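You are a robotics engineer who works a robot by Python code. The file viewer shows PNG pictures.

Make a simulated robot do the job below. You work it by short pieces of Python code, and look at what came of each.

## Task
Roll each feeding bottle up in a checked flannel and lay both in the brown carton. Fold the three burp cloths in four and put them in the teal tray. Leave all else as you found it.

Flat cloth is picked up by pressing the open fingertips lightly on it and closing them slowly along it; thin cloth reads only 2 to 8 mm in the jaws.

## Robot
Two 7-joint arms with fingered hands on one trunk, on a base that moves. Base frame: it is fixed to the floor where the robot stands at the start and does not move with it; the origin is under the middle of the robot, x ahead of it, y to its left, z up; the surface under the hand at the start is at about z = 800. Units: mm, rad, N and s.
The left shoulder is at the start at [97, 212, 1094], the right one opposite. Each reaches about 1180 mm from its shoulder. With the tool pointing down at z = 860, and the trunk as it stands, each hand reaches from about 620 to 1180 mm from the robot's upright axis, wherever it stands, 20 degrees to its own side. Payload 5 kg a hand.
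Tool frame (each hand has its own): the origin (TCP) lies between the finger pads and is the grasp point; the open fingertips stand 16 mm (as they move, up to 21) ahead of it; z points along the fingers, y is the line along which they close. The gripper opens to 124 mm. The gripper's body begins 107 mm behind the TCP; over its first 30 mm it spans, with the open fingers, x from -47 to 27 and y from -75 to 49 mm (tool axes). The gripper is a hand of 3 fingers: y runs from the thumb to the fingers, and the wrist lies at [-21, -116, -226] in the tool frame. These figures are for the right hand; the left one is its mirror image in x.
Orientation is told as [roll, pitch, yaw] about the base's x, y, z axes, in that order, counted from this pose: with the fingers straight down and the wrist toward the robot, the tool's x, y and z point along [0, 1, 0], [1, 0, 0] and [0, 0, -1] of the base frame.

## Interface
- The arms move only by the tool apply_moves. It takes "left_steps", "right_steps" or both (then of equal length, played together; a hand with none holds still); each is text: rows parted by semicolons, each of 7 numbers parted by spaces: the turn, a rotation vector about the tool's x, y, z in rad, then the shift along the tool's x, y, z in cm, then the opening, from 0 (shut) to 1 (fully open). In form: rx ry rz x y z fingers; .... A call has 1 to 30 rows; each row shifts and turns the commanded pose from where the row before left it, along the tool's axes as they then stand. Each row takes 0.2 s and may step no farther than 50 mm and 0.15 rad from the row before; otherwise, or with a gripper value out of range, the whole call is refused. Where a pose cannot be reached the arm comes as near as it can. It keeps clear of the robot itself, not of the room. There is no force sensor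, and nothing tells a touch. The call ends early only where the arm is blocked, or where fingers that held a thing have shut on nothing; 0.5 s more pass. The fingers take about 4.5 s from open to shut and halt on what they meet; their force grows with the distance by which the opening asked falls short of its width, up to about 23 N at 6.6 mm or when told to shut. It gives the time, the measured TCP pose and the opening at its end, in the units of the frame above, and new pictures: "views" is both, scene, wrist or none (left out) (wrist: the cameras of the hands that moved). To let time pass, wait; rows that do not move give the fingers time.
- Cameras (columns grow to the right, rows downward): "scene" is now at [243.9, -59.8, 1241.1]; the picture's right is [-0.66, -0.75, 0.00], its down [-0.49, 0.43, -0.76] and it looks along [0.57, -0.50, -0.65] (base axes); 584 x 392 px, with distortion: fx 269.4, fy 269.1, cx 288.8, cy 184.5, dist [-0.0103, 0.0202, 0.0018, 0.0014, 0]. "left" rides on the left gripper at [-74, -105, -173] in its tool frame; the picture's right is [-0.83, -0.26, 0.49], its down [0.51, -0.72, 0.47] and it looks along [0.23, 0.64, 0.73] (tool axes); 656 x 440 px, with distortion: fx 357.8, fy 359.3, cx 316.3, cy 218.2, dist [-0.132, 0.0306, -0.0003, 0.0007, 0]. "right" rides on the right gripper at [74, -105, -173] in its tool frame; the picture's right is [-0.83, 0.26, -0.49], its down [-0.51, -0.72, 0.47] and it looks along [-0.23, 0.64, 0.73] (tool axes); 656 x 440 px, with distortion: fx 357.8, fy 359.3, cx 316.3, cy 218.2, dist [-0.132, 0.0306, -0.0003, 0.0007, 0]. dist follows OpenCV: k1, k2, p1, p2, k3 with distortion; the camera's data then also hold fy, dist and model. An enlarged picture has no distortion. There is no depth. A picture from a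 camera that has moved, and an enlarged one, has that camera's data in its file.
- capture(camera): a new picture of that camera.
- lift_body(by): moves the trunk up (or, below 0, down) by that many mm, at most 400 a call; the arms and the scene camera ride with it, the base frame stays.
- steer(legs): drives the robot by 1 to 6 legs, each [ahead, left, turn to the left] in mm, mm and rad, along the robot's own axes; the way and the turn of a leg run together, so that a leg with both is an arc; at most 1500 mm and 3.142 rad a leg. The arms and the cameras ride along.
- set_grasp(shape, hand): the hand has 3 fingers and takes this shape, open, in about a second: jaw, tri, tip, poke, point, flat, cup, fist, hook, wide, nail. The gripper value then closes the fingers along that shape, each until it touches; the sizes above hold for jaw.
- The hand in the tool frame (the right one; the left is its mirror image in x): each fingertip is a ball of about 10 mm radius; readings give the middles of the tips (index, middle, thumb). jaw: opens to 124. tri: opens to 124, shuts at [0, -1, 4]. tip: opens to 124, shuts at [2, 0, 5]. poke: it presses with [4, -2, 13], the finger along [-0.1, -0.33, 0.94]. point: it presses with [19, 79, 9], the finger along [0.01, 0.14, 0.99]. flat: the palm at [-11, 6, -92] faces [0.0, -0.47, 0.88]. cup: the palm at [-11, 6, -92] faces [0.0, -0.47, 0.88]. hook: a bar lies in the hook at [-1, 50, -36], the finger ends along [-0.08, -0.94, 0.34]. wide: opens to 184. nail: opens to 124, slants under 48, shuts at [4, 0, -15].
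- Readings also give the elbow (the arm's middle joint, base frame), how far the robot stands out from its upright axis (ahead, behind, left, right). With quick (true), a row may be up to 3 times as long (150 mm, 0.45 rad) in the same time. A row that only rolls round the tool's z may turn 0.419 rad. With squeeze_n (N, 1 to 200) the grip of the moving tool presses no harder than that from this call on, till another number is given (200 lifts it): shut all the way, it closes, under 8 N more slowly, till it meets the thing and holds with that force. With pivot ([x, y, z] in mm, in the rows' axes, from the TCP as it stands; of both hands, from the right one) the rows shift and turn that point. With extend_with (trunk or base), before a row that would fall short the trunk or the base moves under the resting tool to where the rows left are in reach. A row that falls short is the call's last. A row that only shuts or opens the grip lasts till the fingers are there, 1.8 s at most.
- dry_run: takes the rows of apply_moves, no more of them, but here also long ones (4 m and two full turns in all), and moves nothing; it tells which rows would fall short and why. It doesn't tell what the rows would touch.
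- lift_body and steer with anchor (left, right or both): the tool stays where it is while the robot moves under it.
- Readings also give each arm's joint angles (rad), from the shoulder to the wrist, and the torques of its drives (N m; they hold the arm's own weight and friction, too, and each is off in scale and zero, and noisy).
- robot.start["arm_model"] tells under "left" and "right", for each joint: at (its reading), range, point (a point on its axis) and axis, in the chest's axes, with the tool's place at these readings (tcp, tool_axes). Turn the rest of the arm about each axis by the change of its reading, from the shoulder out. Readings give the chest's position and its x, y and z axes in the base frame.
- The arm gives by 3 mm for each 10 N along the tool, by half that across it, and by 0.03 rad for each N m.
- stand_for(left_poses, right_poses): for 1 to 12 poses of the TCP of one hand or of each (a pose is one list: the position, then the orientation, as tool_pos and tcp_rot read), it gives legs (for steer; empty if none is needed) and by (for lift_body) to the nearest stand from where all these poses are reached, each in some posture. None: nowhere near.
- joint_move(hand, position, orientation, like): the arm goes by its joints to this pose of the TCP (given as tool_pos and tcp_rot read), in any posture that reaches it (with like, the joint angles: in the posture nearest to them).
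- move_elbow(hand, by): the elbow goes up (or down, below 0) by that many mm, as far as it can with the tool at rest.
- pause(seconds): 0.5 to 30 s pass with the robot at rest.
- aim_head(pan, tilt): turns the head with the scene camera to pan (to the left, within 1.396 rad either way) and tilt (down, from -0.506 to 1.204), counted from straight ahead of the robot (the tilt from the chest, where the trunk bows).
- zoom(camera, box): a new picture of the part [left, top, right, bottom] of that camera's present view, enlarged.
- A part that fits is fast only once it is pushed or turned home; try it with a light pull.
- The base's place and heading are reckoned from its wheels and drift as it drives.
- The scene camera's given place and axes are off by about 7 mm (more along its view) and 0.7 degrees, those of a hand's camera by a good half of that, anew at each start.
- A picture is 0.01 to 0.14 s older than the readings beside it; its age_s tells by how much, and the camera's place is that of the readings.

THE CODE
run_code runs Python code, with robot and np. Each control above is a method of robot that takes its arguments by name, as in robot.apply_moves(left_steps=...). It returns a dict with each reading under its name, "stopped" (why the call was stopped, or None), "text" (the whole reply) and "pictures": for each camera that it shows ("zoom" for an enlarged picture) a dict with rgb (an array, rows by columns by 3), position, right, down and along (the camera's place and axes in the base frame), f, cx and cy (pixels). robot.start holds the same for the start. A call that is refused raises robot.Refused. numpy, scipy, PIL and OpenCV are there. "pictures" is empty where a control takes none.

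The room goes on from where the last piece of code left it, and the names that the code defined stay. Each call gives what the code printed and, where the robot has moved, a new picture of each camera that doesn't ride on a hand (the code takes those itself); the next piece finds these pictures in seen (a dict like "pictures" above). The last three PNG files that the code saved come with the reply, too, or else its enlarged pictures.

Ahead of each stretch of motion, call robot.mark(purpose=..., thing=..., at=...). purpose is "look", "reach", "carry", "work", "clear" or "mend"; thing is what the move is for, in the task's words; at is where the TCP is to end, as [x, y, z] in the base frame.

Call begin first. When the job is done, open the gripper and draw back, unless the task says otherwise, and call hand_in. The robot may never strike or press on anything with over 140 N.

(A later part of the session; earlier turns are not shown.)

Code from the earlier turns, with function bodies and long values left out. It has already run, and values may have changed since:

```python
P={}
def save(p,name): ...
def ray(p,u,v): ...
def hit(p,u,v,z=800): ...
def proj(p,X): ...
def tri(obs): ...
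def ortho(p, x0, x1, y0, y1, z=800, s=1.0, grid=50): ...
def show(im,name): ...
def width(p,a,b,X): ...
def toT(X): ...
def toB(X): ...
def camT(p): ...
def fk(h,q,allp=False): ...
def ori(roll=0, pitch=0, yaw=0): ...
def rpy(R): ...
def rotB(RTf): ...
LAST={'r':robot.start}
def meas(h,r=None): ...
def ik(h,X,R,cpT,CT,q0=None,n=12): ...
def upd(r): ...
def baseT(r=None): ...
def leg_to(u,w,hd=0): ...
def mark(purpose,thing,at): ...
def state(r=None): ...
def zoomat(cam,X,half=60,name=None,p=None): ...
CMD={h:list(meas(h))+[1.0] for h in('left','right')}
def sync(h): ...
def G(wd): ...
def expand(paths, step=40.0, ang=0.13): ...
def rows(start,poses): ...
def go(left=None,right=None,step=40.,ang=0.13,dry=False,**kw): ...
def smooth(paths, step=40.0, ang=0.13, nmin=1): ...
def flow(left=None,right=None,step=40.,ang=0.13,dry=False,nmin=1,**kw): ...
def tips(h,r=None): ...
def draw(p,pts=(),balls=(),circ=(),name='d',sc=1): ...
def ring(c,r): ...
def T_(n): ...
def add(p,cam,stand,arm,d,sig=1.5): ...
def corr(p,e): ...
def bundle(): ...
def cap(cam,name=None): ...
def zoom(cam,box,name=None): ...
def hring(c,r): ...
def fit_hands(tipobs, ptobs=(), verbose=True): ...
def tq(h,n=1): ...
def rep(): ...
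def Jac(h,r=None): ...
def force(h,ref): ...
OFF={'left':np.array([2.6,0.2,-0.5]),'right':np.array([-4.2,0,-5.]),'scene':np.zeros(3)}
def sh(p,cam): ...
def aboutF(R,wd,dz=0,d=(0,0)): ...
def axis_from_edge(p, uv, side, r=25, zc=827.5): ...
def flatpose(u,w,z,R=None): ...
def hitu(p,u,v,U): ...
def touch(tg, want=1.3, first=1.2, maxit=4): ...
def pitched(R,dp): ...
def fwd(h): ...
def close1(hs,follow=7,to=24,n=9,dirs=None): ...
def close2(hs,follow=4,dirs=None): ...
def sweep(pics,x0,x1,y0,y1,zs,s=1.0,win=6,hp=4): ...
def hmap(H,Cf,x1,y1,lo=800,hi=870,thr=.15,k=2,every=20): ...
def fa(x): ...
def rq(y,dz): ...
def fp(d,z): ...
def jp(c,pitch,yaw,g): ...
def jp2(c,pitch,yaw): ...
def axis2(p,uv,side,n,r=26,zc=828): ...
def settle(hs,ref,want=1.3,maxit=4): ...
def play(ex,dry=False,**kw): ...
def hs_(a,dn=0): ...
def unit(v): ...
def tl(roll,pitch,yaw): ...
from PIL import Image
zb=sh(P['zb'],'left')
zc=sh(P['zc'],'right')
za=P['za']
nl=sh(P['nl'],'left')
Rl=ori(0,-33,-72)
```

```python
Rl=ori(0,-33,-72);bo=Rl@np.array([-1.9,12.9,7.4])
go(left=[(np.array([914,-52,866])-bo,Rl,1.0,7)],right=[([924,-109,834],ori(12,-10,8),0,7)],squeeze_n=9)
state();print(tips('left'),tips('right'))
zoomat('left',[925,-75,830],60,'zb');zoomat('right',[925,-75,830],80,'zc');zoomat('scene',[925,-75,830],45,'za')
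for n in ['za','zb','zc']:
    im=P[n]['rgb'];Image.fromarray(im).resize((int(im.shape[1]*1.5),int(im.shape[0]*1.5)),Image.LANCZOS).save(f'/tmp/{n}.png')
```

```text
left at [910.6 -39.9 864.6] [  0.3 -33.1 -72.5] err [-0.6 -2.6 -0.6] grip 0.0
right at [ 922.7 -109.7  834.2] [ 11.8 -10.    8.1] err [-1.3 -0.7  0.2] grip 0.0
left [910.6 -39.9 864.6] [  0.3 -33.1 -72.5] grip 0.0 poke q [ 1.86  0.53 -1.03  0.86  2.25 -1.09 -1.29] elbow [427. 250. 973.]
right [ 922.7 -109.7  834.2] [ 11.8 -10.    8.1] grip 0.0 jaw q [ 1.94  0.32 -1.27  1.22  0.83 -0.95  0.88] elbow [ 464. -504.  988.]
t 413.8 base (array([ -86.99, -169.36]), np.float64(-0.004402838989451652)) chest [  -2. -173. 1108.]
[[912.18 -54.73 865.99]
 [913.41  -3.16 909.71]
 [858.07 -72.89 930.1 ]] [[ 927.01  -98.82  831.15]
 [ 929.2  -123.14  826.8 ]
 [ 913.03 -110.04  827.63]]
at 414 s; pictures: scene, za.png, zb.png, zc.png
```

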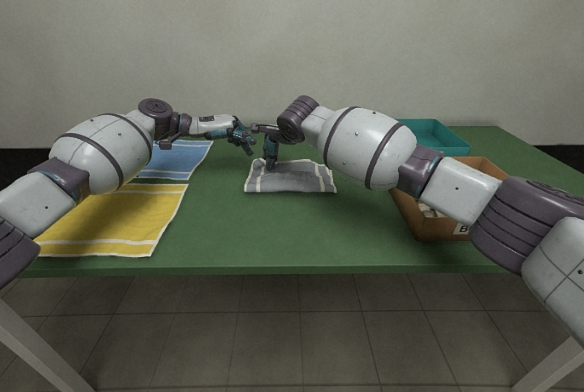

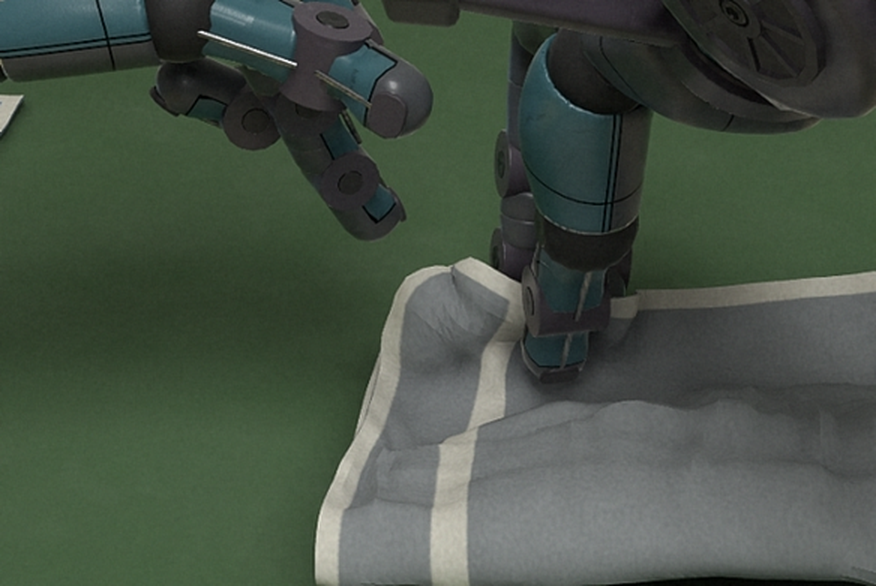

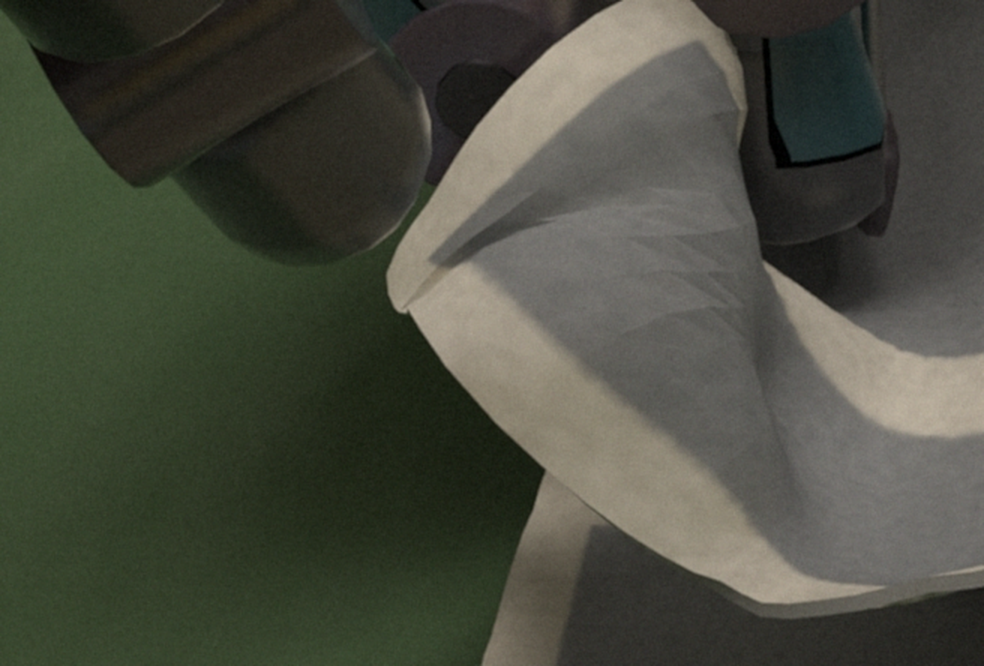

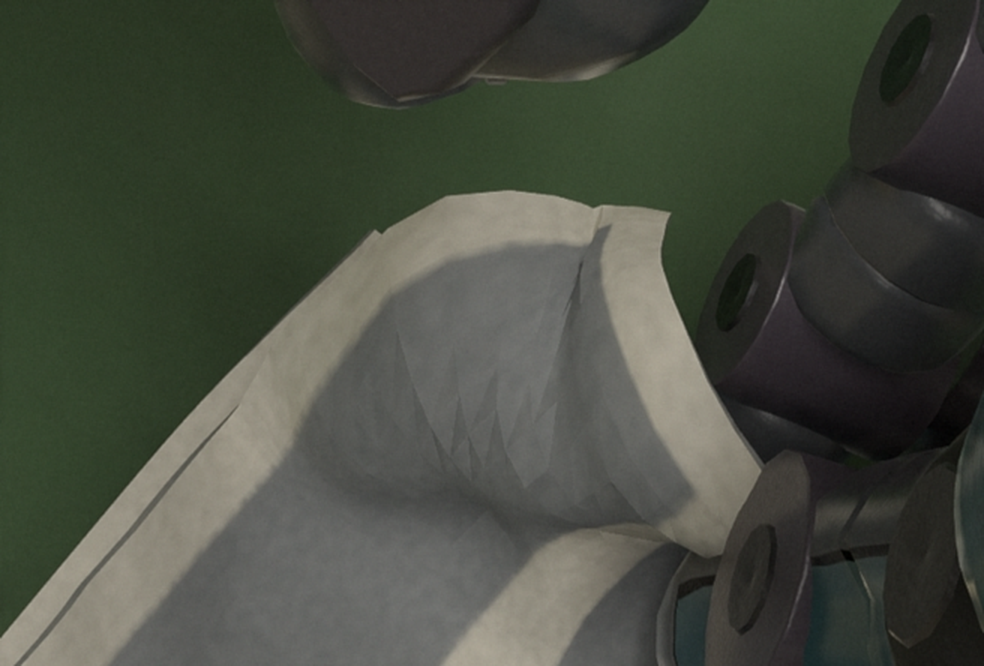

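```python
zb=sh(P['zb'],'left');zc=sh(P['zc'],'right');za=P['za']
k=1.5
print('kink',tri([(zb,410/k,310/k),(zc,598/k,207/k),(za,451/k,266/k)]))
print('tip',tri([(zb,390/k,280/k),(zc,669/k,212/k)]))
print('edge',tri([(zb,765/k,608/k),(zc,262/k,350/k),(za,382/k,345/k)]))
for nm,p in (('zb',zb),('zc',zc),('za',za)):
    print(nm,proj(p,[[922,-76,828],[915,-72,822]])*k)
```

```text
kink (array([934.62, -76.26, 834.48]), [0.9, 1.2, 1.8])
tip (array([939.96, -83.27, 832.51]), [0.3, 0.3])
edge (array([908.88, -54.12, 816.42]), [6.0, 1.4, 4.7])
zb [[556.83 318.52]
 [648.9  379.27]]
zc [[527.45 310.46]
 [446.9  371.95]]
za [[448.66 307.91]
 [435.6  334.79]]
at 414 s; pictures: none, as the robot has not moved
```

```python
mark('mend','grey burp cloth corner',[920,-54,819])
ref=LAST['r']
go(left=[(np.array([921,-66,848])-bo,Rl,1.0,2),(np.array([923,-68,821])-bo,Rl,1.0,4)])
print(force('left',ref));print(tips('left'),tips('right'))
zoomat('left',[925,-75,820],70,'zb');zoomat('right',[925,-75,820],90,'zc');zoomat('scene',[925,-75,830],45,'za')
def sv(*ns,k=1.5):
    for n in ns:
        im=P[n]['rgb'];Image.fromarray(im).resize((int(im.shape[1]*k),int(im.shape[0]*k)),Image.LANCZOS).save(f'/tmp/{n}.png')
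sv('za','zb','zc')
```

```text
left at [919.1 -56.6 819.5] [ -0.2 -33.1 -71.8] err [-1.2 -3.3 -0.7] grip 0.0
(array([0.1, 0.1, 0.7]), np.float64(0.6))
[[920.76 -71.38 820.91]
 [921.83 -19.71 864.52]
 [875.61 -88.91 875.26]] [[ 927.14  -98.57  831.25]
 [ 929.34 -122.89  826.9 ]
 [ 913.17 -109.79  827.73]]
at 415 s; pictures: scene, za.png, zb.png, zc.png
```

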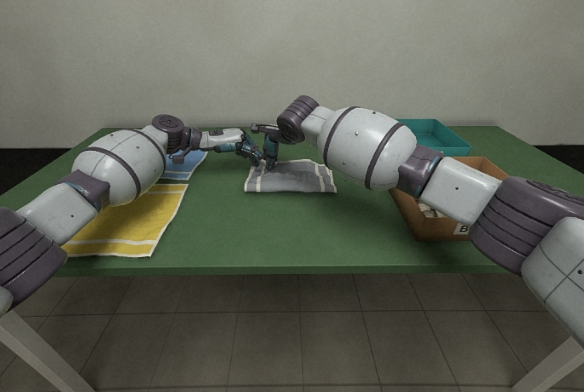

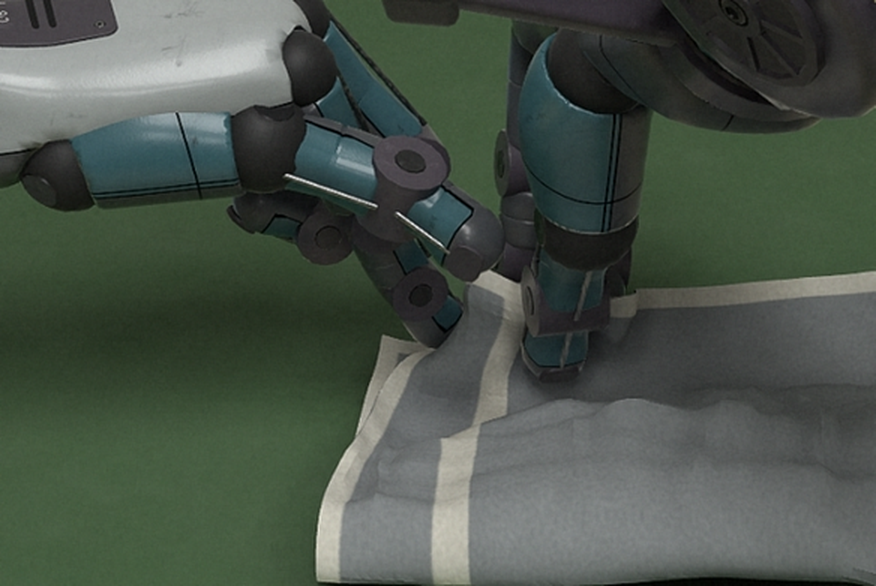

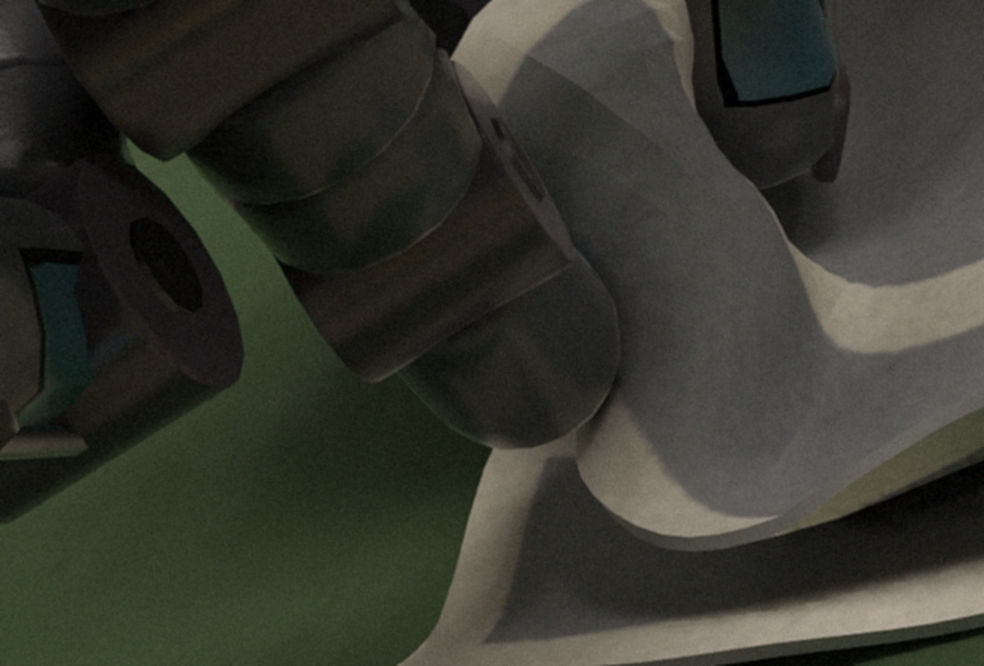

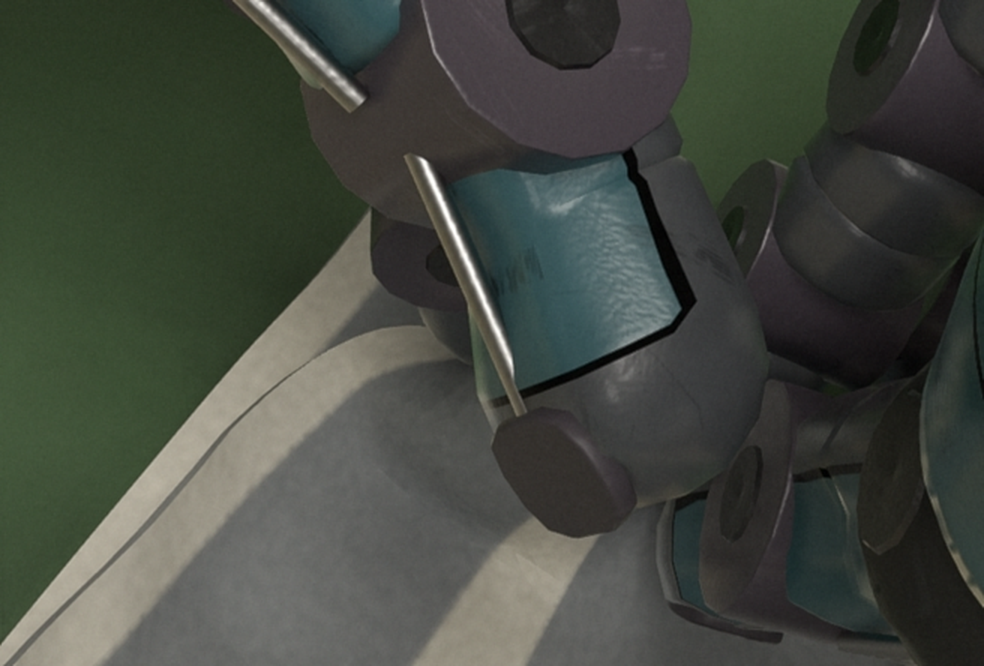

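```python
flow(left=[(np.array([919,-56,832])-bo,Rl,1.0),(np.array([902,-60,842])-bo,Rl,1.0),(np.array([897,-70,832])-bo,Rl,1.0),(np.array([899,-72,820])-bo,Rl,1.0)],step=14)
print(tips('left'),tips('right'))
zoomat('left',[925,-75,820],70,'zb');zoomat('right',[925,-75,820],90,'zc');zoomat('scene',[925,-75,830],45,'za')
sv('za','zb','zc')
```

```text
left at [895.4 -59.8 818.5] [ -0.1 -32.9 -72.2] err [-0.8 -2.5 -0.7] grip 0.0
[[897.   -74.64 819.85]
 [898.42 -23.16 863.67]
 [849.87 -92.43 874.93]] [[ 927.09  -98.38  831.35]
 [ 929.28 -122.7   827.  ]
 [ 913.11 -109.6   827.83]]
at 417 s; pictures: scene, za.png, zb.png, zc.png
```

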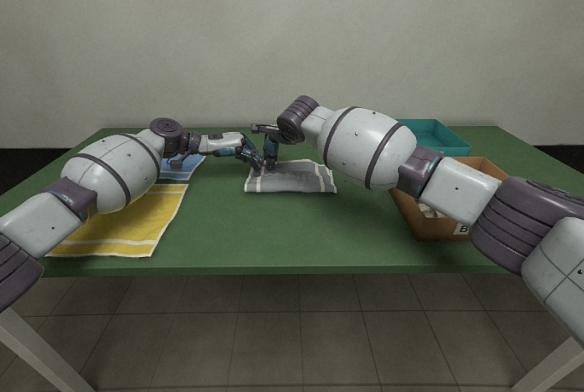

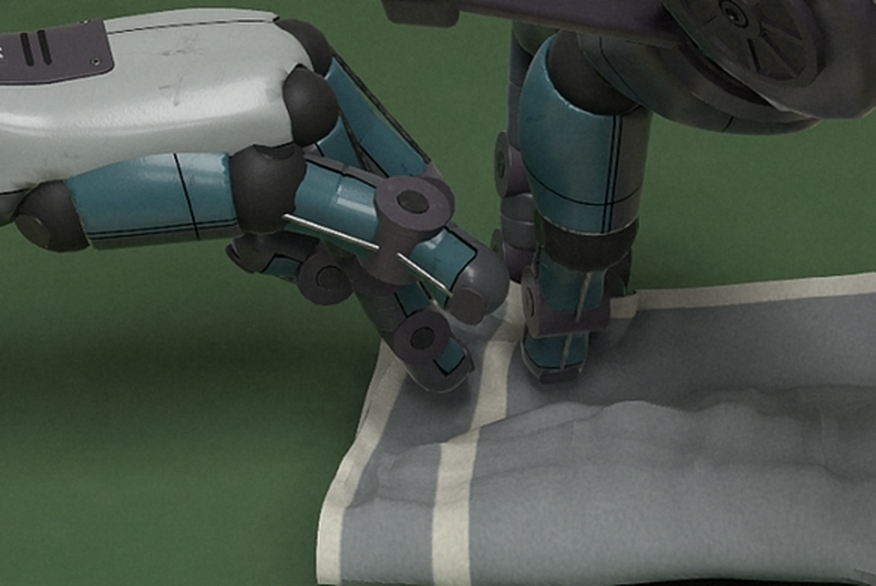

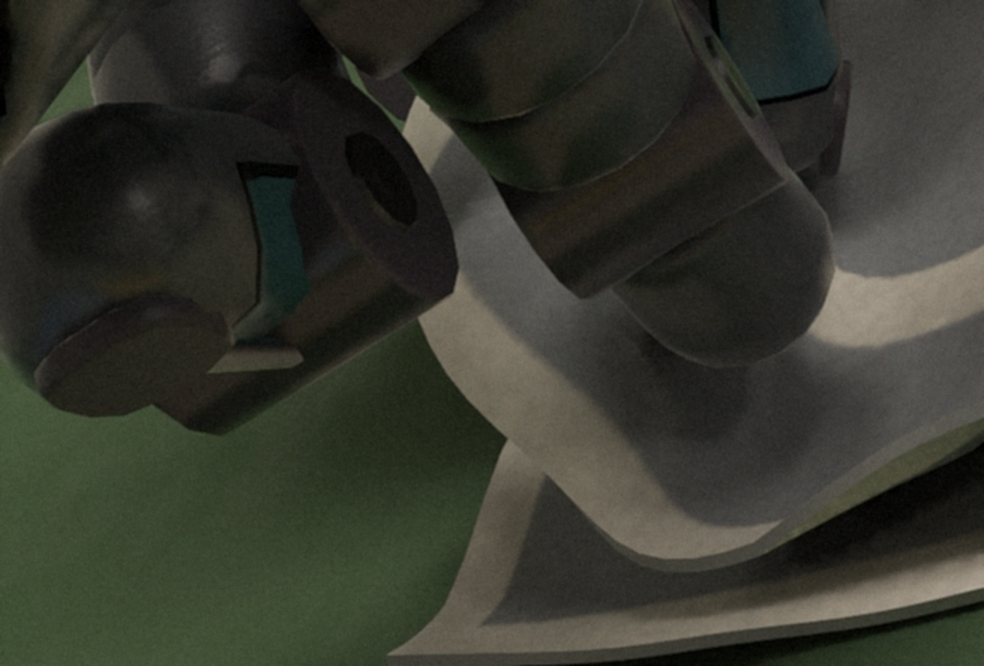

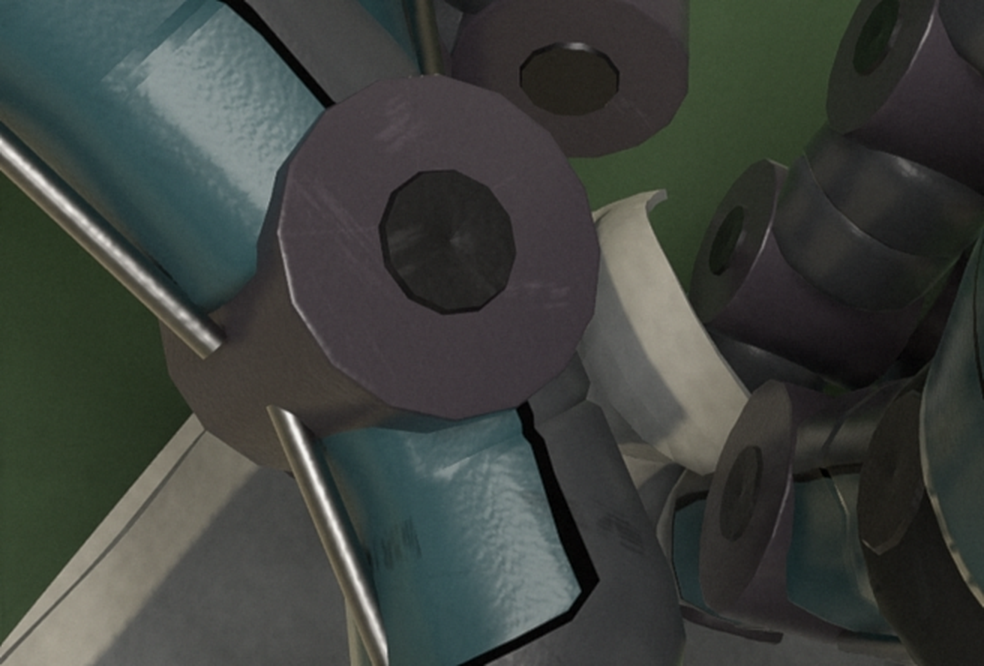

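```python
mark('clear','grey burp cloth',[935,-175,900])
go(right=[([933,-110,833],ori(10,-9,8),G(26),6)])
flow(right=[([940,-113,846],ori(10,-10,8),G(34)),([938,-140,880],ori(8,-8,14),G(40)),([925,-185,905],ori(5,-5,25),G(50))],step=22)
print(tips('left'),tips('right'))
zoomat('left',[925,-75,820],70,'zb');zoomat('right',[925,-75,820],90,'zc');zoomat('scene',[925,-75,830],45,'za')
sv('za','zb','zc')
```

```text
right at [ 932.  -110.7  833.1] [ 9.8 -9.2  7.9] err [-1.  -0.7  0.1] grip 27.0
right at [ 923.5 -184.8  905.6] [ 5.  -5.2 25. ] err [-1.5  0.2  0.6] grip 49.9
[[896.93 -73.76 818.89]
 [898.53 -22.81 863.67]
 [843.4  -92.81 883.98]] [[ 950.48 -161.84  905.51]
 [ 961.47 -183.12  902.69]
 [ 891.13 -199.09  898.3 ]]
at 420 s; pictures: scene, za.png, zb.png, zc.png
```

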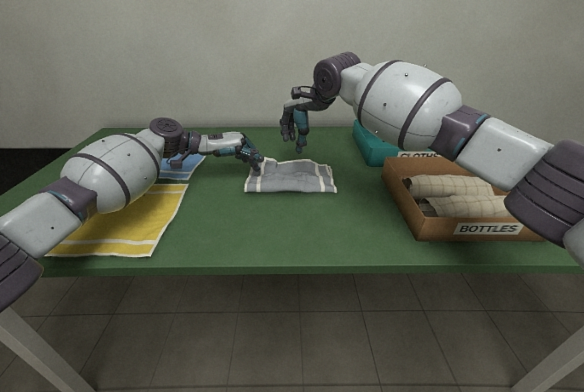

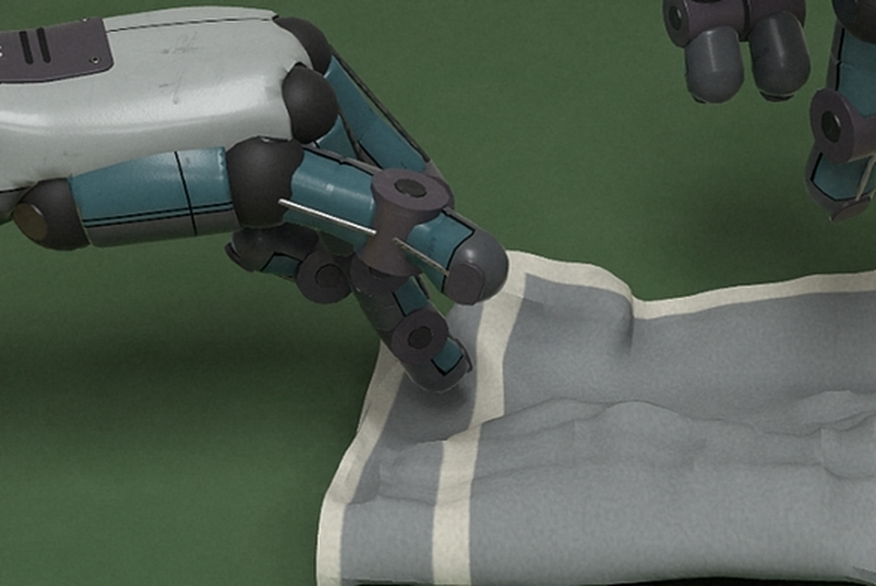

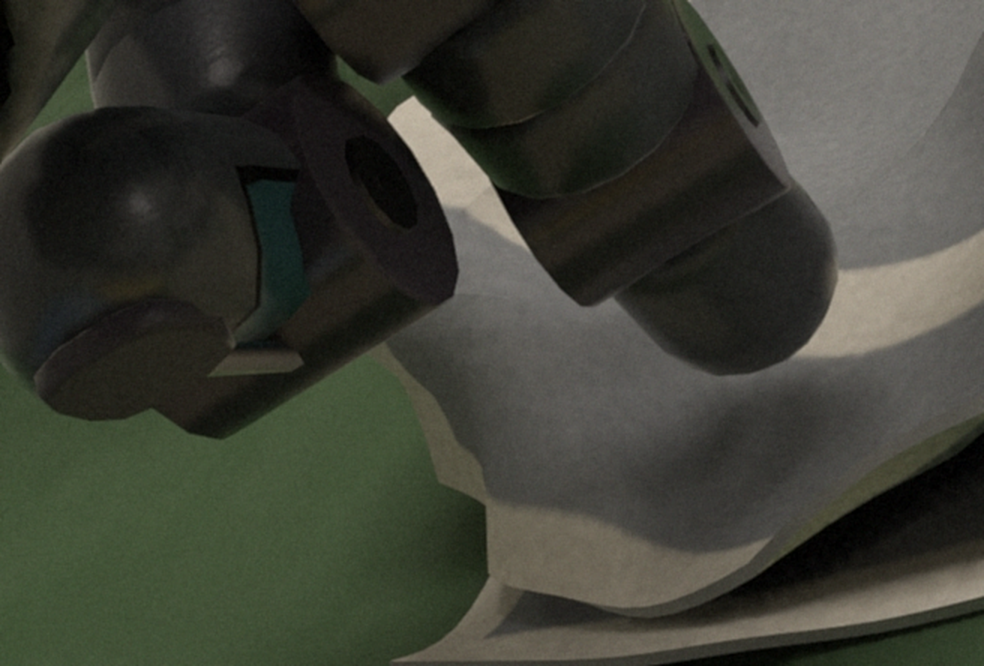

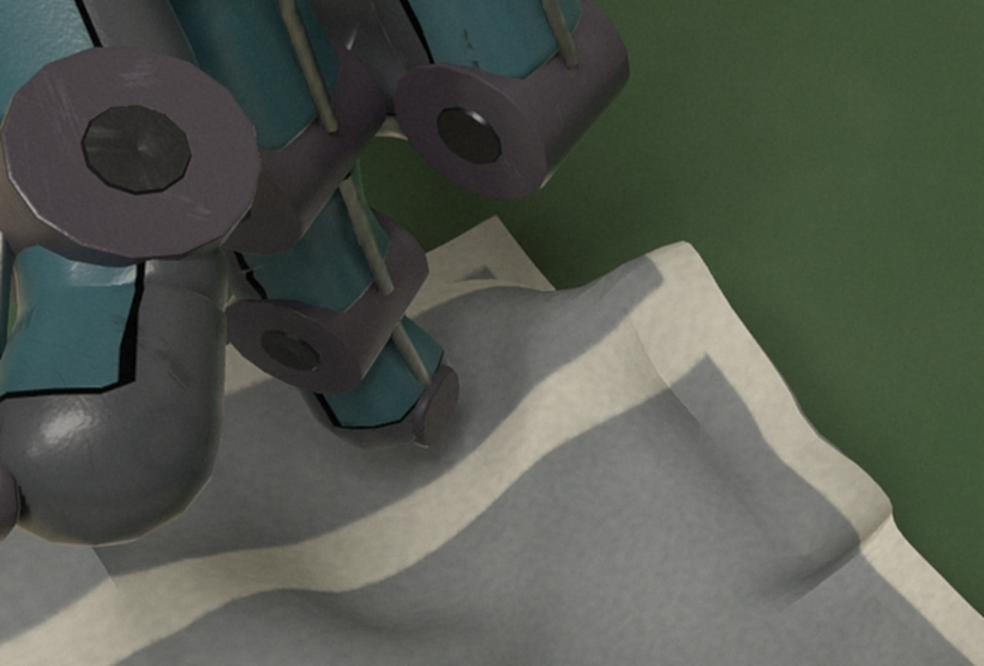

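```python
zoom('scene',[235,140,350,215],'za');sv('za',k=2)
show(ortho(P['za'],760,1000,-350,-20,z=808,s=3,grid=25),'/tmp/o1')
for yaw in (90,80,70):
    for X in ([868,-275,823],[868,-180,930],[868,-80,840]):
        print(yaw,X,go(right=[(X,ori(0,-1.4,yaw),None)],dry=True)['text'][:200].split('\n')[0])
for yaw in (-85,-75):
    R=ori(0,-33,yaw);print(yaw,go(left=[(np.array([835,-150,818])-R@np.array([-1.9,12.9,7.4]),R,None)],dry=True)['text'][:200].split('\n')[0])
```

```text
9 rows: every row is in reach
right fingertips at the last pose, as now bent (base frame): [[752.0, -478.0, 821.0], [776.0, -484.0, 820.0], [741.0, -548.0, 819.0]]
90 [868, -275, 823] every row is in reach
9 rows: every row is in reach
right fingertips at the last pose, as now bent (base frame): [[779.0, -387.0, 927.0], [802.0, -393.0, 926.0], [768.0, -456.0, 926.0]]
90 [868, -180, 930] every row is in reach
9 rows: every row is in reach
right fingertips at the last pose, as now bent (base frame): [[808.0, -291.0, 837.0], [831.0, -297.0, 836.0], [797.0, -361.0, 835.0]]
90 [868, -80, 840] every row is in reach
8 rows: every row is in reach
right fingertips at the last pose, as now bent (base frame): [[758.0, -479.0, 820.0], [780.0, -489.0, 820.0], [735.0, -545.0, 819.0]]
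80 [868, -275, 823] every row is in reach
8 rows: every row is in reach
right fingertips at the last pose, as now bent (base frame): [[785.0, -387.0, 927.0], [807.0, -397.0, 926.0], [762.0, -454.0, 926.0]]
80 [868, -180, 930] every row is in reach
8 rows: every row is in reach
right fingertips at the last pose, as now bent (base frame): [[814.0, -292.0, 837.0], [836.0, -302.0, 836.0], [791.0, -358.0, 835.0]]
80 [868, -80, 840] every row is in reach
7 rows: every row is in reach
right fingertips at the last pose, as now bent (base frame): [[764.0, -481.0, 821.0], [784.0, -494.0, 820.0], [729.0, -542.0, 819.0]]
70 [868, -275, 823] every row is in reach
7 rows: every row is in reach
right fingertips at the last pose, as now bent (base frame): [[791.0, -389.0, 927.0], [811.0, -403.0, 926.0], [757.0, -451.0, 926.0]]
70 [868, -180, 930] every row is in reach
7 rows: every row is in reach
right fingertips at the last pose, as now bent (base frame): [[820.0, -294.0, 837.0], [840.0, -307.0, 836.0], [785.0, -355.0, 835.0]]
70 [868, -80, 840] every row is in reach
3 rows: every row is in reach
left fingertips at the last pose, as now bent (base frame): [[754.0, -385.0, 817.0], [780.0, -341.0, 862.0], [698.0, -375.0, 882.0]]
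-85 every row is in reach
3 rows: every row is in reach
left fingertips at the last pose, as now bent (base frame): [[754.0, -385.0, 817.0], [771.0, -337.0, 862.0], [697.0, -386.0, 882.0]]
-75 every row is in reach
at 420 s; pictures: scene, za.png, za.png, o1.png
```

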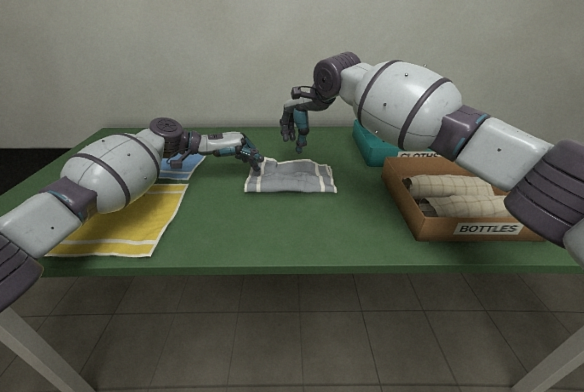

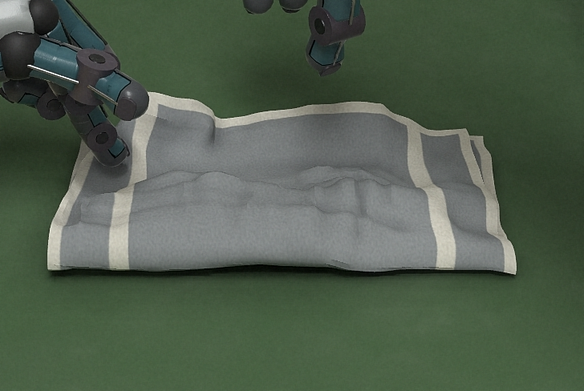

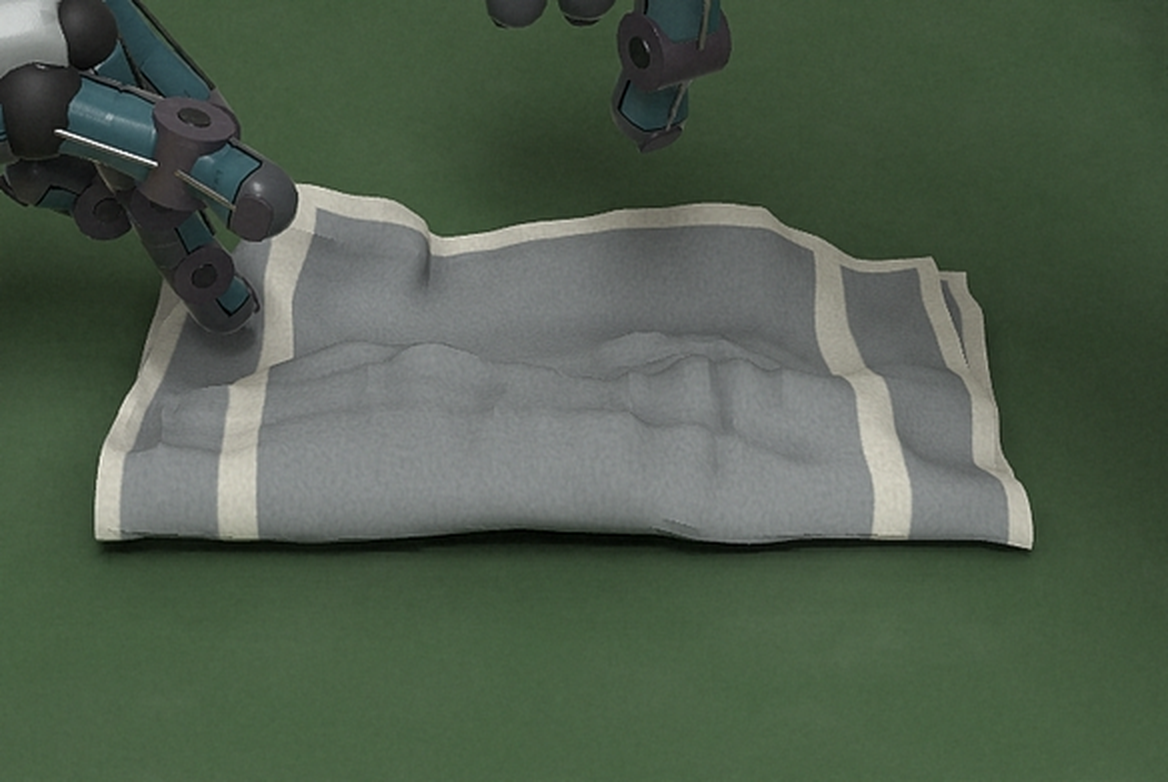

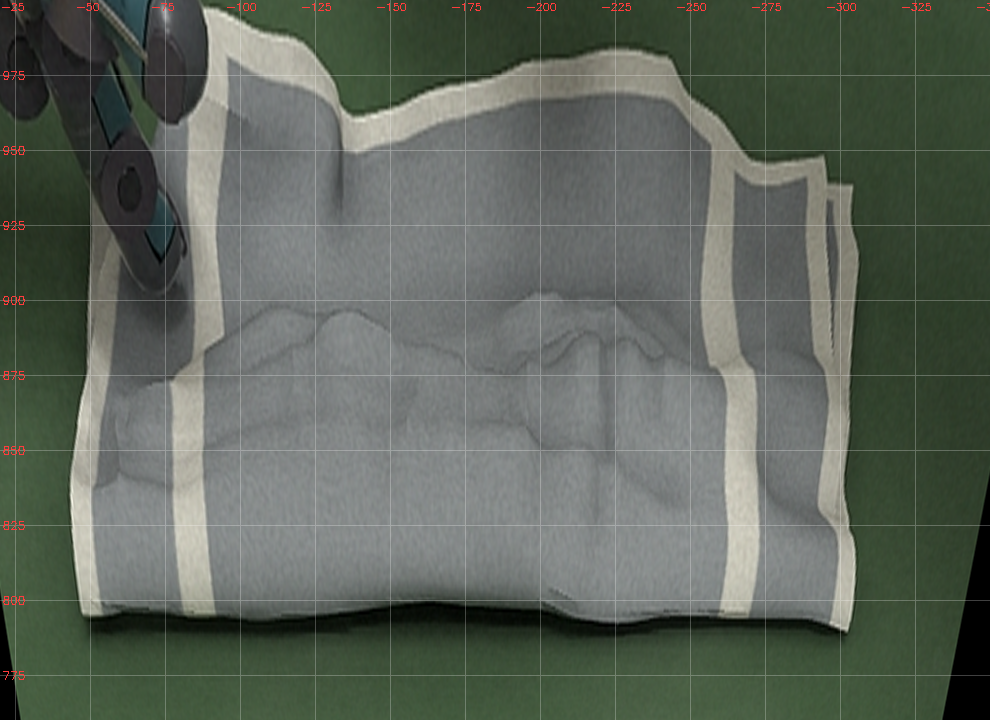

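```python
state()
mark('reach','grey burp cloth, right edge',[868,-255,842])
Rl2=ori(0,-33,-82);tipL=np.array([-1.9,12.9,7.4]);bo2=Rl2@tipL
Rr=ori(0,-1.4,90)
flow(left=[(np.array([890,-76,850])-bo,Rl,1.0),(np.array([860,-100,862])-bo2,Rl2,1.0),(np.array([838,-128,852])-bo2,Rl2,1.0)],
     right=[([905,-220,900],ori(3,-3,50),G(54)),([878,-250,875],ori(1,-2,80),G(54)),([870,-254,842],Rr,G(54))],step=30)
state();print(tips('left'),tips('right'))
zoomat('left',[868,-280,820],70,'zb');zoomat('right',[868,-280,810],150,'zc');zoomat('scene',[868,-230,820],50,'za')
sv('za','zb','zc')
```

```text
left [895.5 -59.5 818.5] [ -0.1 -32.9 -72.2] grip 0.0 poke q [ 1.79  0.53 -1.03  0.92  2.23 -1.03 -1.3 ] elbow [417. 252. 945.]
right [ 923.5 -184.8  905.6] [ 5.  -5.2 25. ] grip 49.9 jaw q [ 2.05  0.39 -1.24  1.15  1.2  -1.03  0.32] elbow [ 465. -536. 1042.]
t 420.4 base (array([ -87.01, -169.26]), np.float64(-0.004402838989451652)) chest [  -2. -172. 1108.]
left at [ 836.6 -115.8  850.2] [ -0.2 -32.8 -82. ] err [-1.2 -2.7 -1. ] grip 0.0
right at [ 869.  -254.   843.2] [-0.2 -1.2 90.1] err [-1.   0.   1.2] grip 51.9
left [ 836.6 -115.8  850.2] [ -0.2 -32.8 -82. ] grip 0.0 poke q [ 1.79  0.55 -1.04  1.09  2.23 -1.08 -1.24] elbow [414. 259. 948.]
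right [ 869.  -254.   843.2] [-0.2 -1.2 90.1] grip 51.9 jaw q [ 1.98  0.32 -1.07  0.78  1.74 -1.46 -1.19] elbow [ 470. -505. 1016.]
t 422.9 base (array([ -87.01, -169.26]), np.float64(-0.004402838989451652)) chest [  -3. -172. 1107.]
[[ 835.56 -130.1   850.57]
 [ 845.93  -80.27  895.42]
 [ 779.63 -139.8   915.7 ]] [[ 859.95 -217.63  839.34]
 [ 883.65 -217.48  839.21]
 [ 868.48 -290.4   838.23]]
at 423 s; pictures: scene, za.png, zb.png, zc.png
```

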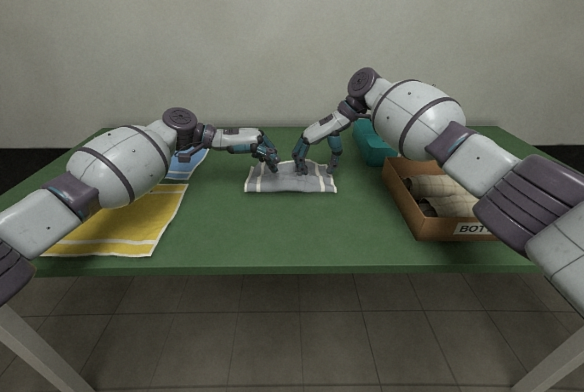

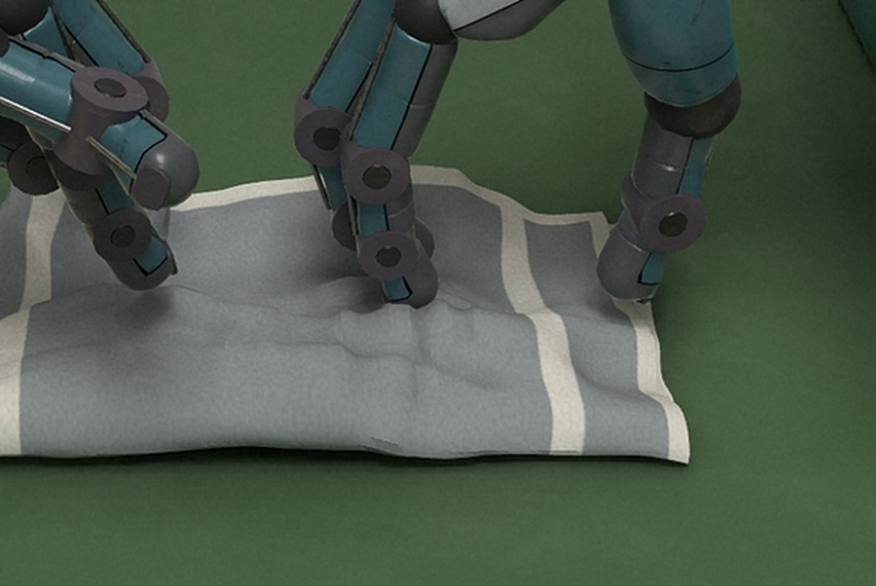

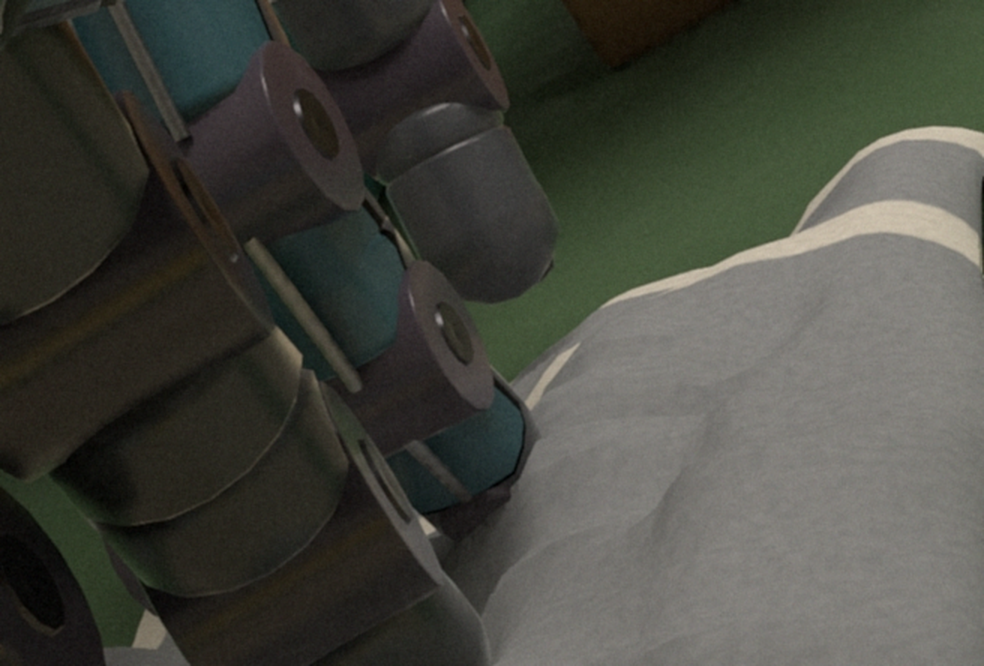

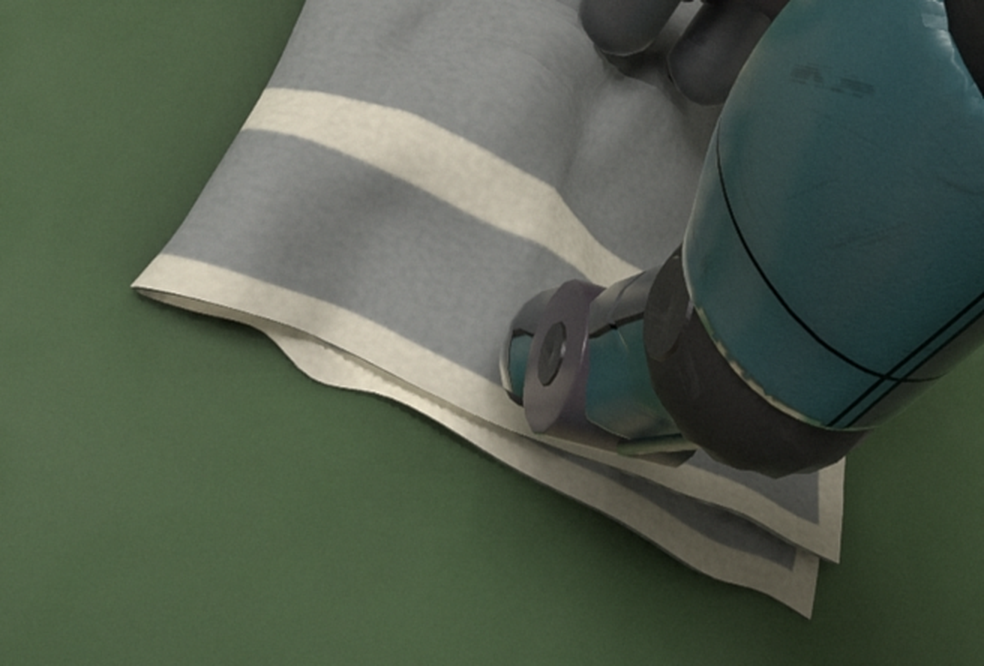

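```python
zc=P['zc'];k=1.5
print('in told frame (table at ~808)')
for nm,px,z in [('top edge',(470,412),816),('top edge',(560,448),816),('low edge',(450,432),810),('low edge',(560,490),810),('fold corner',(132,287),815),('top far',(838,562),815),('low far',(810,617),810)]:
    print(nm,hit(zc,px[0]/k,px[1]/k,z))
za=P['za']
print('fold corner tri',tri([(sh(zc,'right'),132/k,287/k),(za,689/k,463/k)]))
print('top far tri',tri([(sh(zc,'right'),838/k,562/k),(za,603/k,212/k)]))
print('thumb in scene',proj(za,tips('right')+OFF['right'])*k)
```

```text
in told frame (table at ~808)
top edge [ 864.96 -301.2   816.  ]
top edge [ 884.54 -300.09  816.  ]
low edge [ 864.58 -304.1   810.  ]
low edge [ 889.6  -305.18  810.  ]
fold corner [ 800.51 -306.07  815.  ]
top far [ 952.97 -296.44  815.  ]
low far [ 951.3  -307.03  810.  ]
fold corner tri (array([ 796.4 , -304.43,  803.27]), [0.3, 0.3])
top far tri (array([ 951.29, -295.61,  806.29]), [0.5, 0.5])
thumb in scene [[409.51 282.46]
 [405.3  246.16]
 [624.76 271.35]]
at 423 s; pictures: none, as the robot has not moved
```

```python
mark('work','grey burp cloth, right edge',[872,-255,823])
print(touch({'right':([873,-255],824.0,ori(0,-1.6,90))}))
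print(tips('right'))
close1(['right'],follow=5)
zoomat('left',[868,-260,820],70,'zb');zoomat('right',[868,-265,810],150,'zc');zoomat('scene',[868,-240,820],45,'za')
sv('za','zb','zc')
```

```text
right at [ 872.  -255.3  824.3] [-0.1 -1.1 90. ] err [-1.  -0.3  1.5] grip 52.2
   right z 824.3 err 1.5 F 0.5
{'right': np.float64(824.2999999999998)}
[[ 863.02 -218.91  820.37]
 [ 886.72 -218.81  820.22]
 [ 871.4  -291.71  819.41]]
right at [ 872.  -250.5  824.1] [-0.1 -1.9 90. ] err [-1.  -0.5  1.5] grip 31.9
right [[7.9, 22.7, 4.0], [-15.5, 26.3, 3.6], [0.3, -23.2, 2.3]]
at 426 s; pictures: scene, za.png, zb.png, zc.png
```

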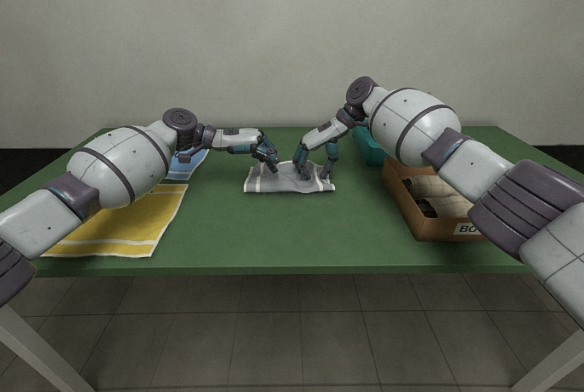

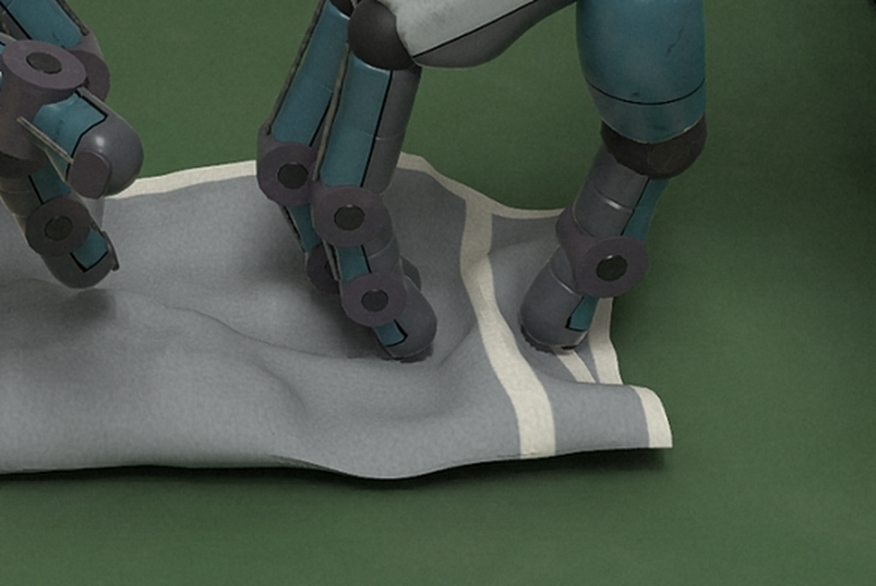

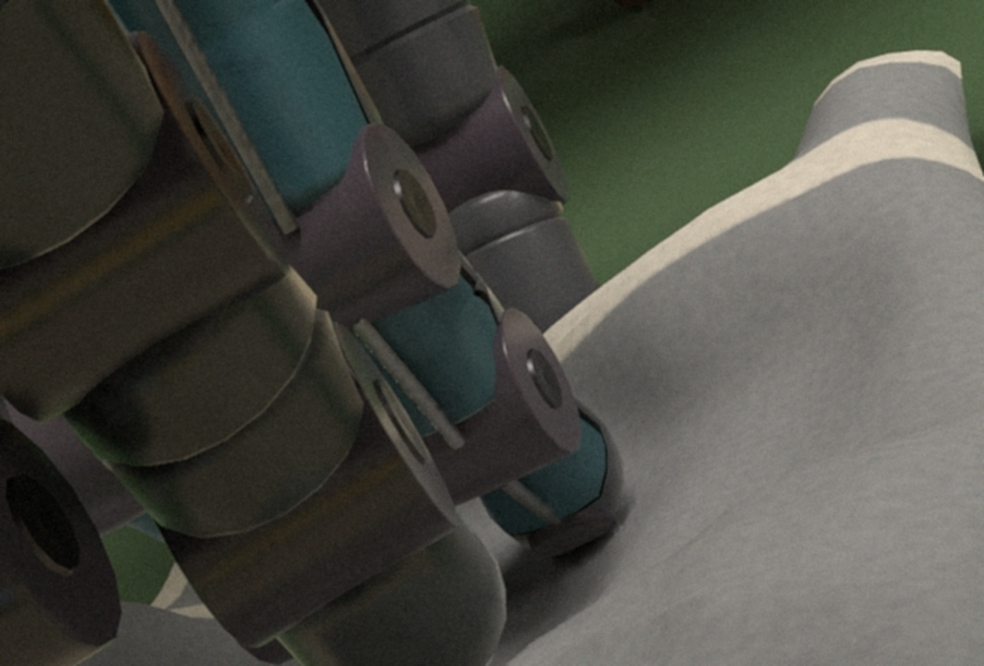

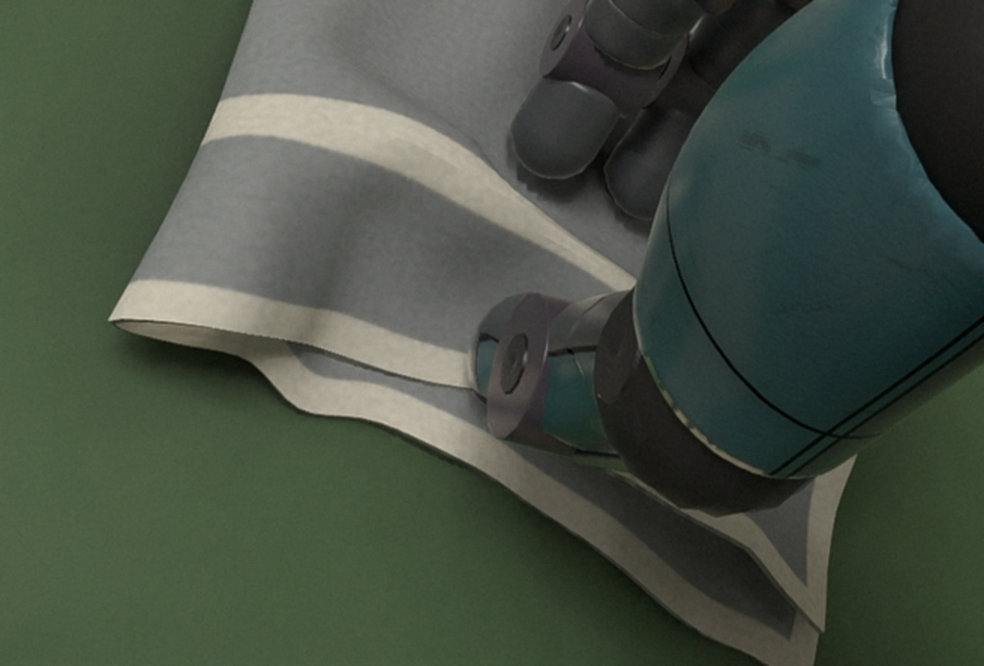

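```python
zc=P['zc'];k=1.5
for nm,px,z in [('top edge',(465,388),814),('low edge',(450,456),810),('low edge',(560,528),810),('low edge',(300,412),808),('fold corner',(108,321),812)]:
    print(nm,hit(zc,px[0]/k,px[1]/k,z))
print(tips('right'))
```

```text
top edge [ 864.38 -282.76  814.  ]
low edge [ 867.04 -293.24  810.  ]
low edge [ 891.2  -296.19  810.  ]
low edge [ 839.61 -296.84  808.  ]
fold corner [ 804.43 -298.38  812.  ]
[[ 864.13 -227.66  820.84]
 [ 887.53 -224.08  821.4 ]
 [ 871.72 -273.59  821.04]]
at 426 s; pictures: none, as the robot has not moved
```

```python
zoom('scene',[235,140,350,215],'za')
show(ortho(P['za'],760,1000,-350,-20,z=808,s=3,grid=25),'/tmp/o1')
zoom('right',[150,230,420,410],'zc');zoom('left',[300,200,600,400],'zb');sv('zc','zb')
```

```text
at 426 s; pictures: zb.png, zc.png, zb.png
```

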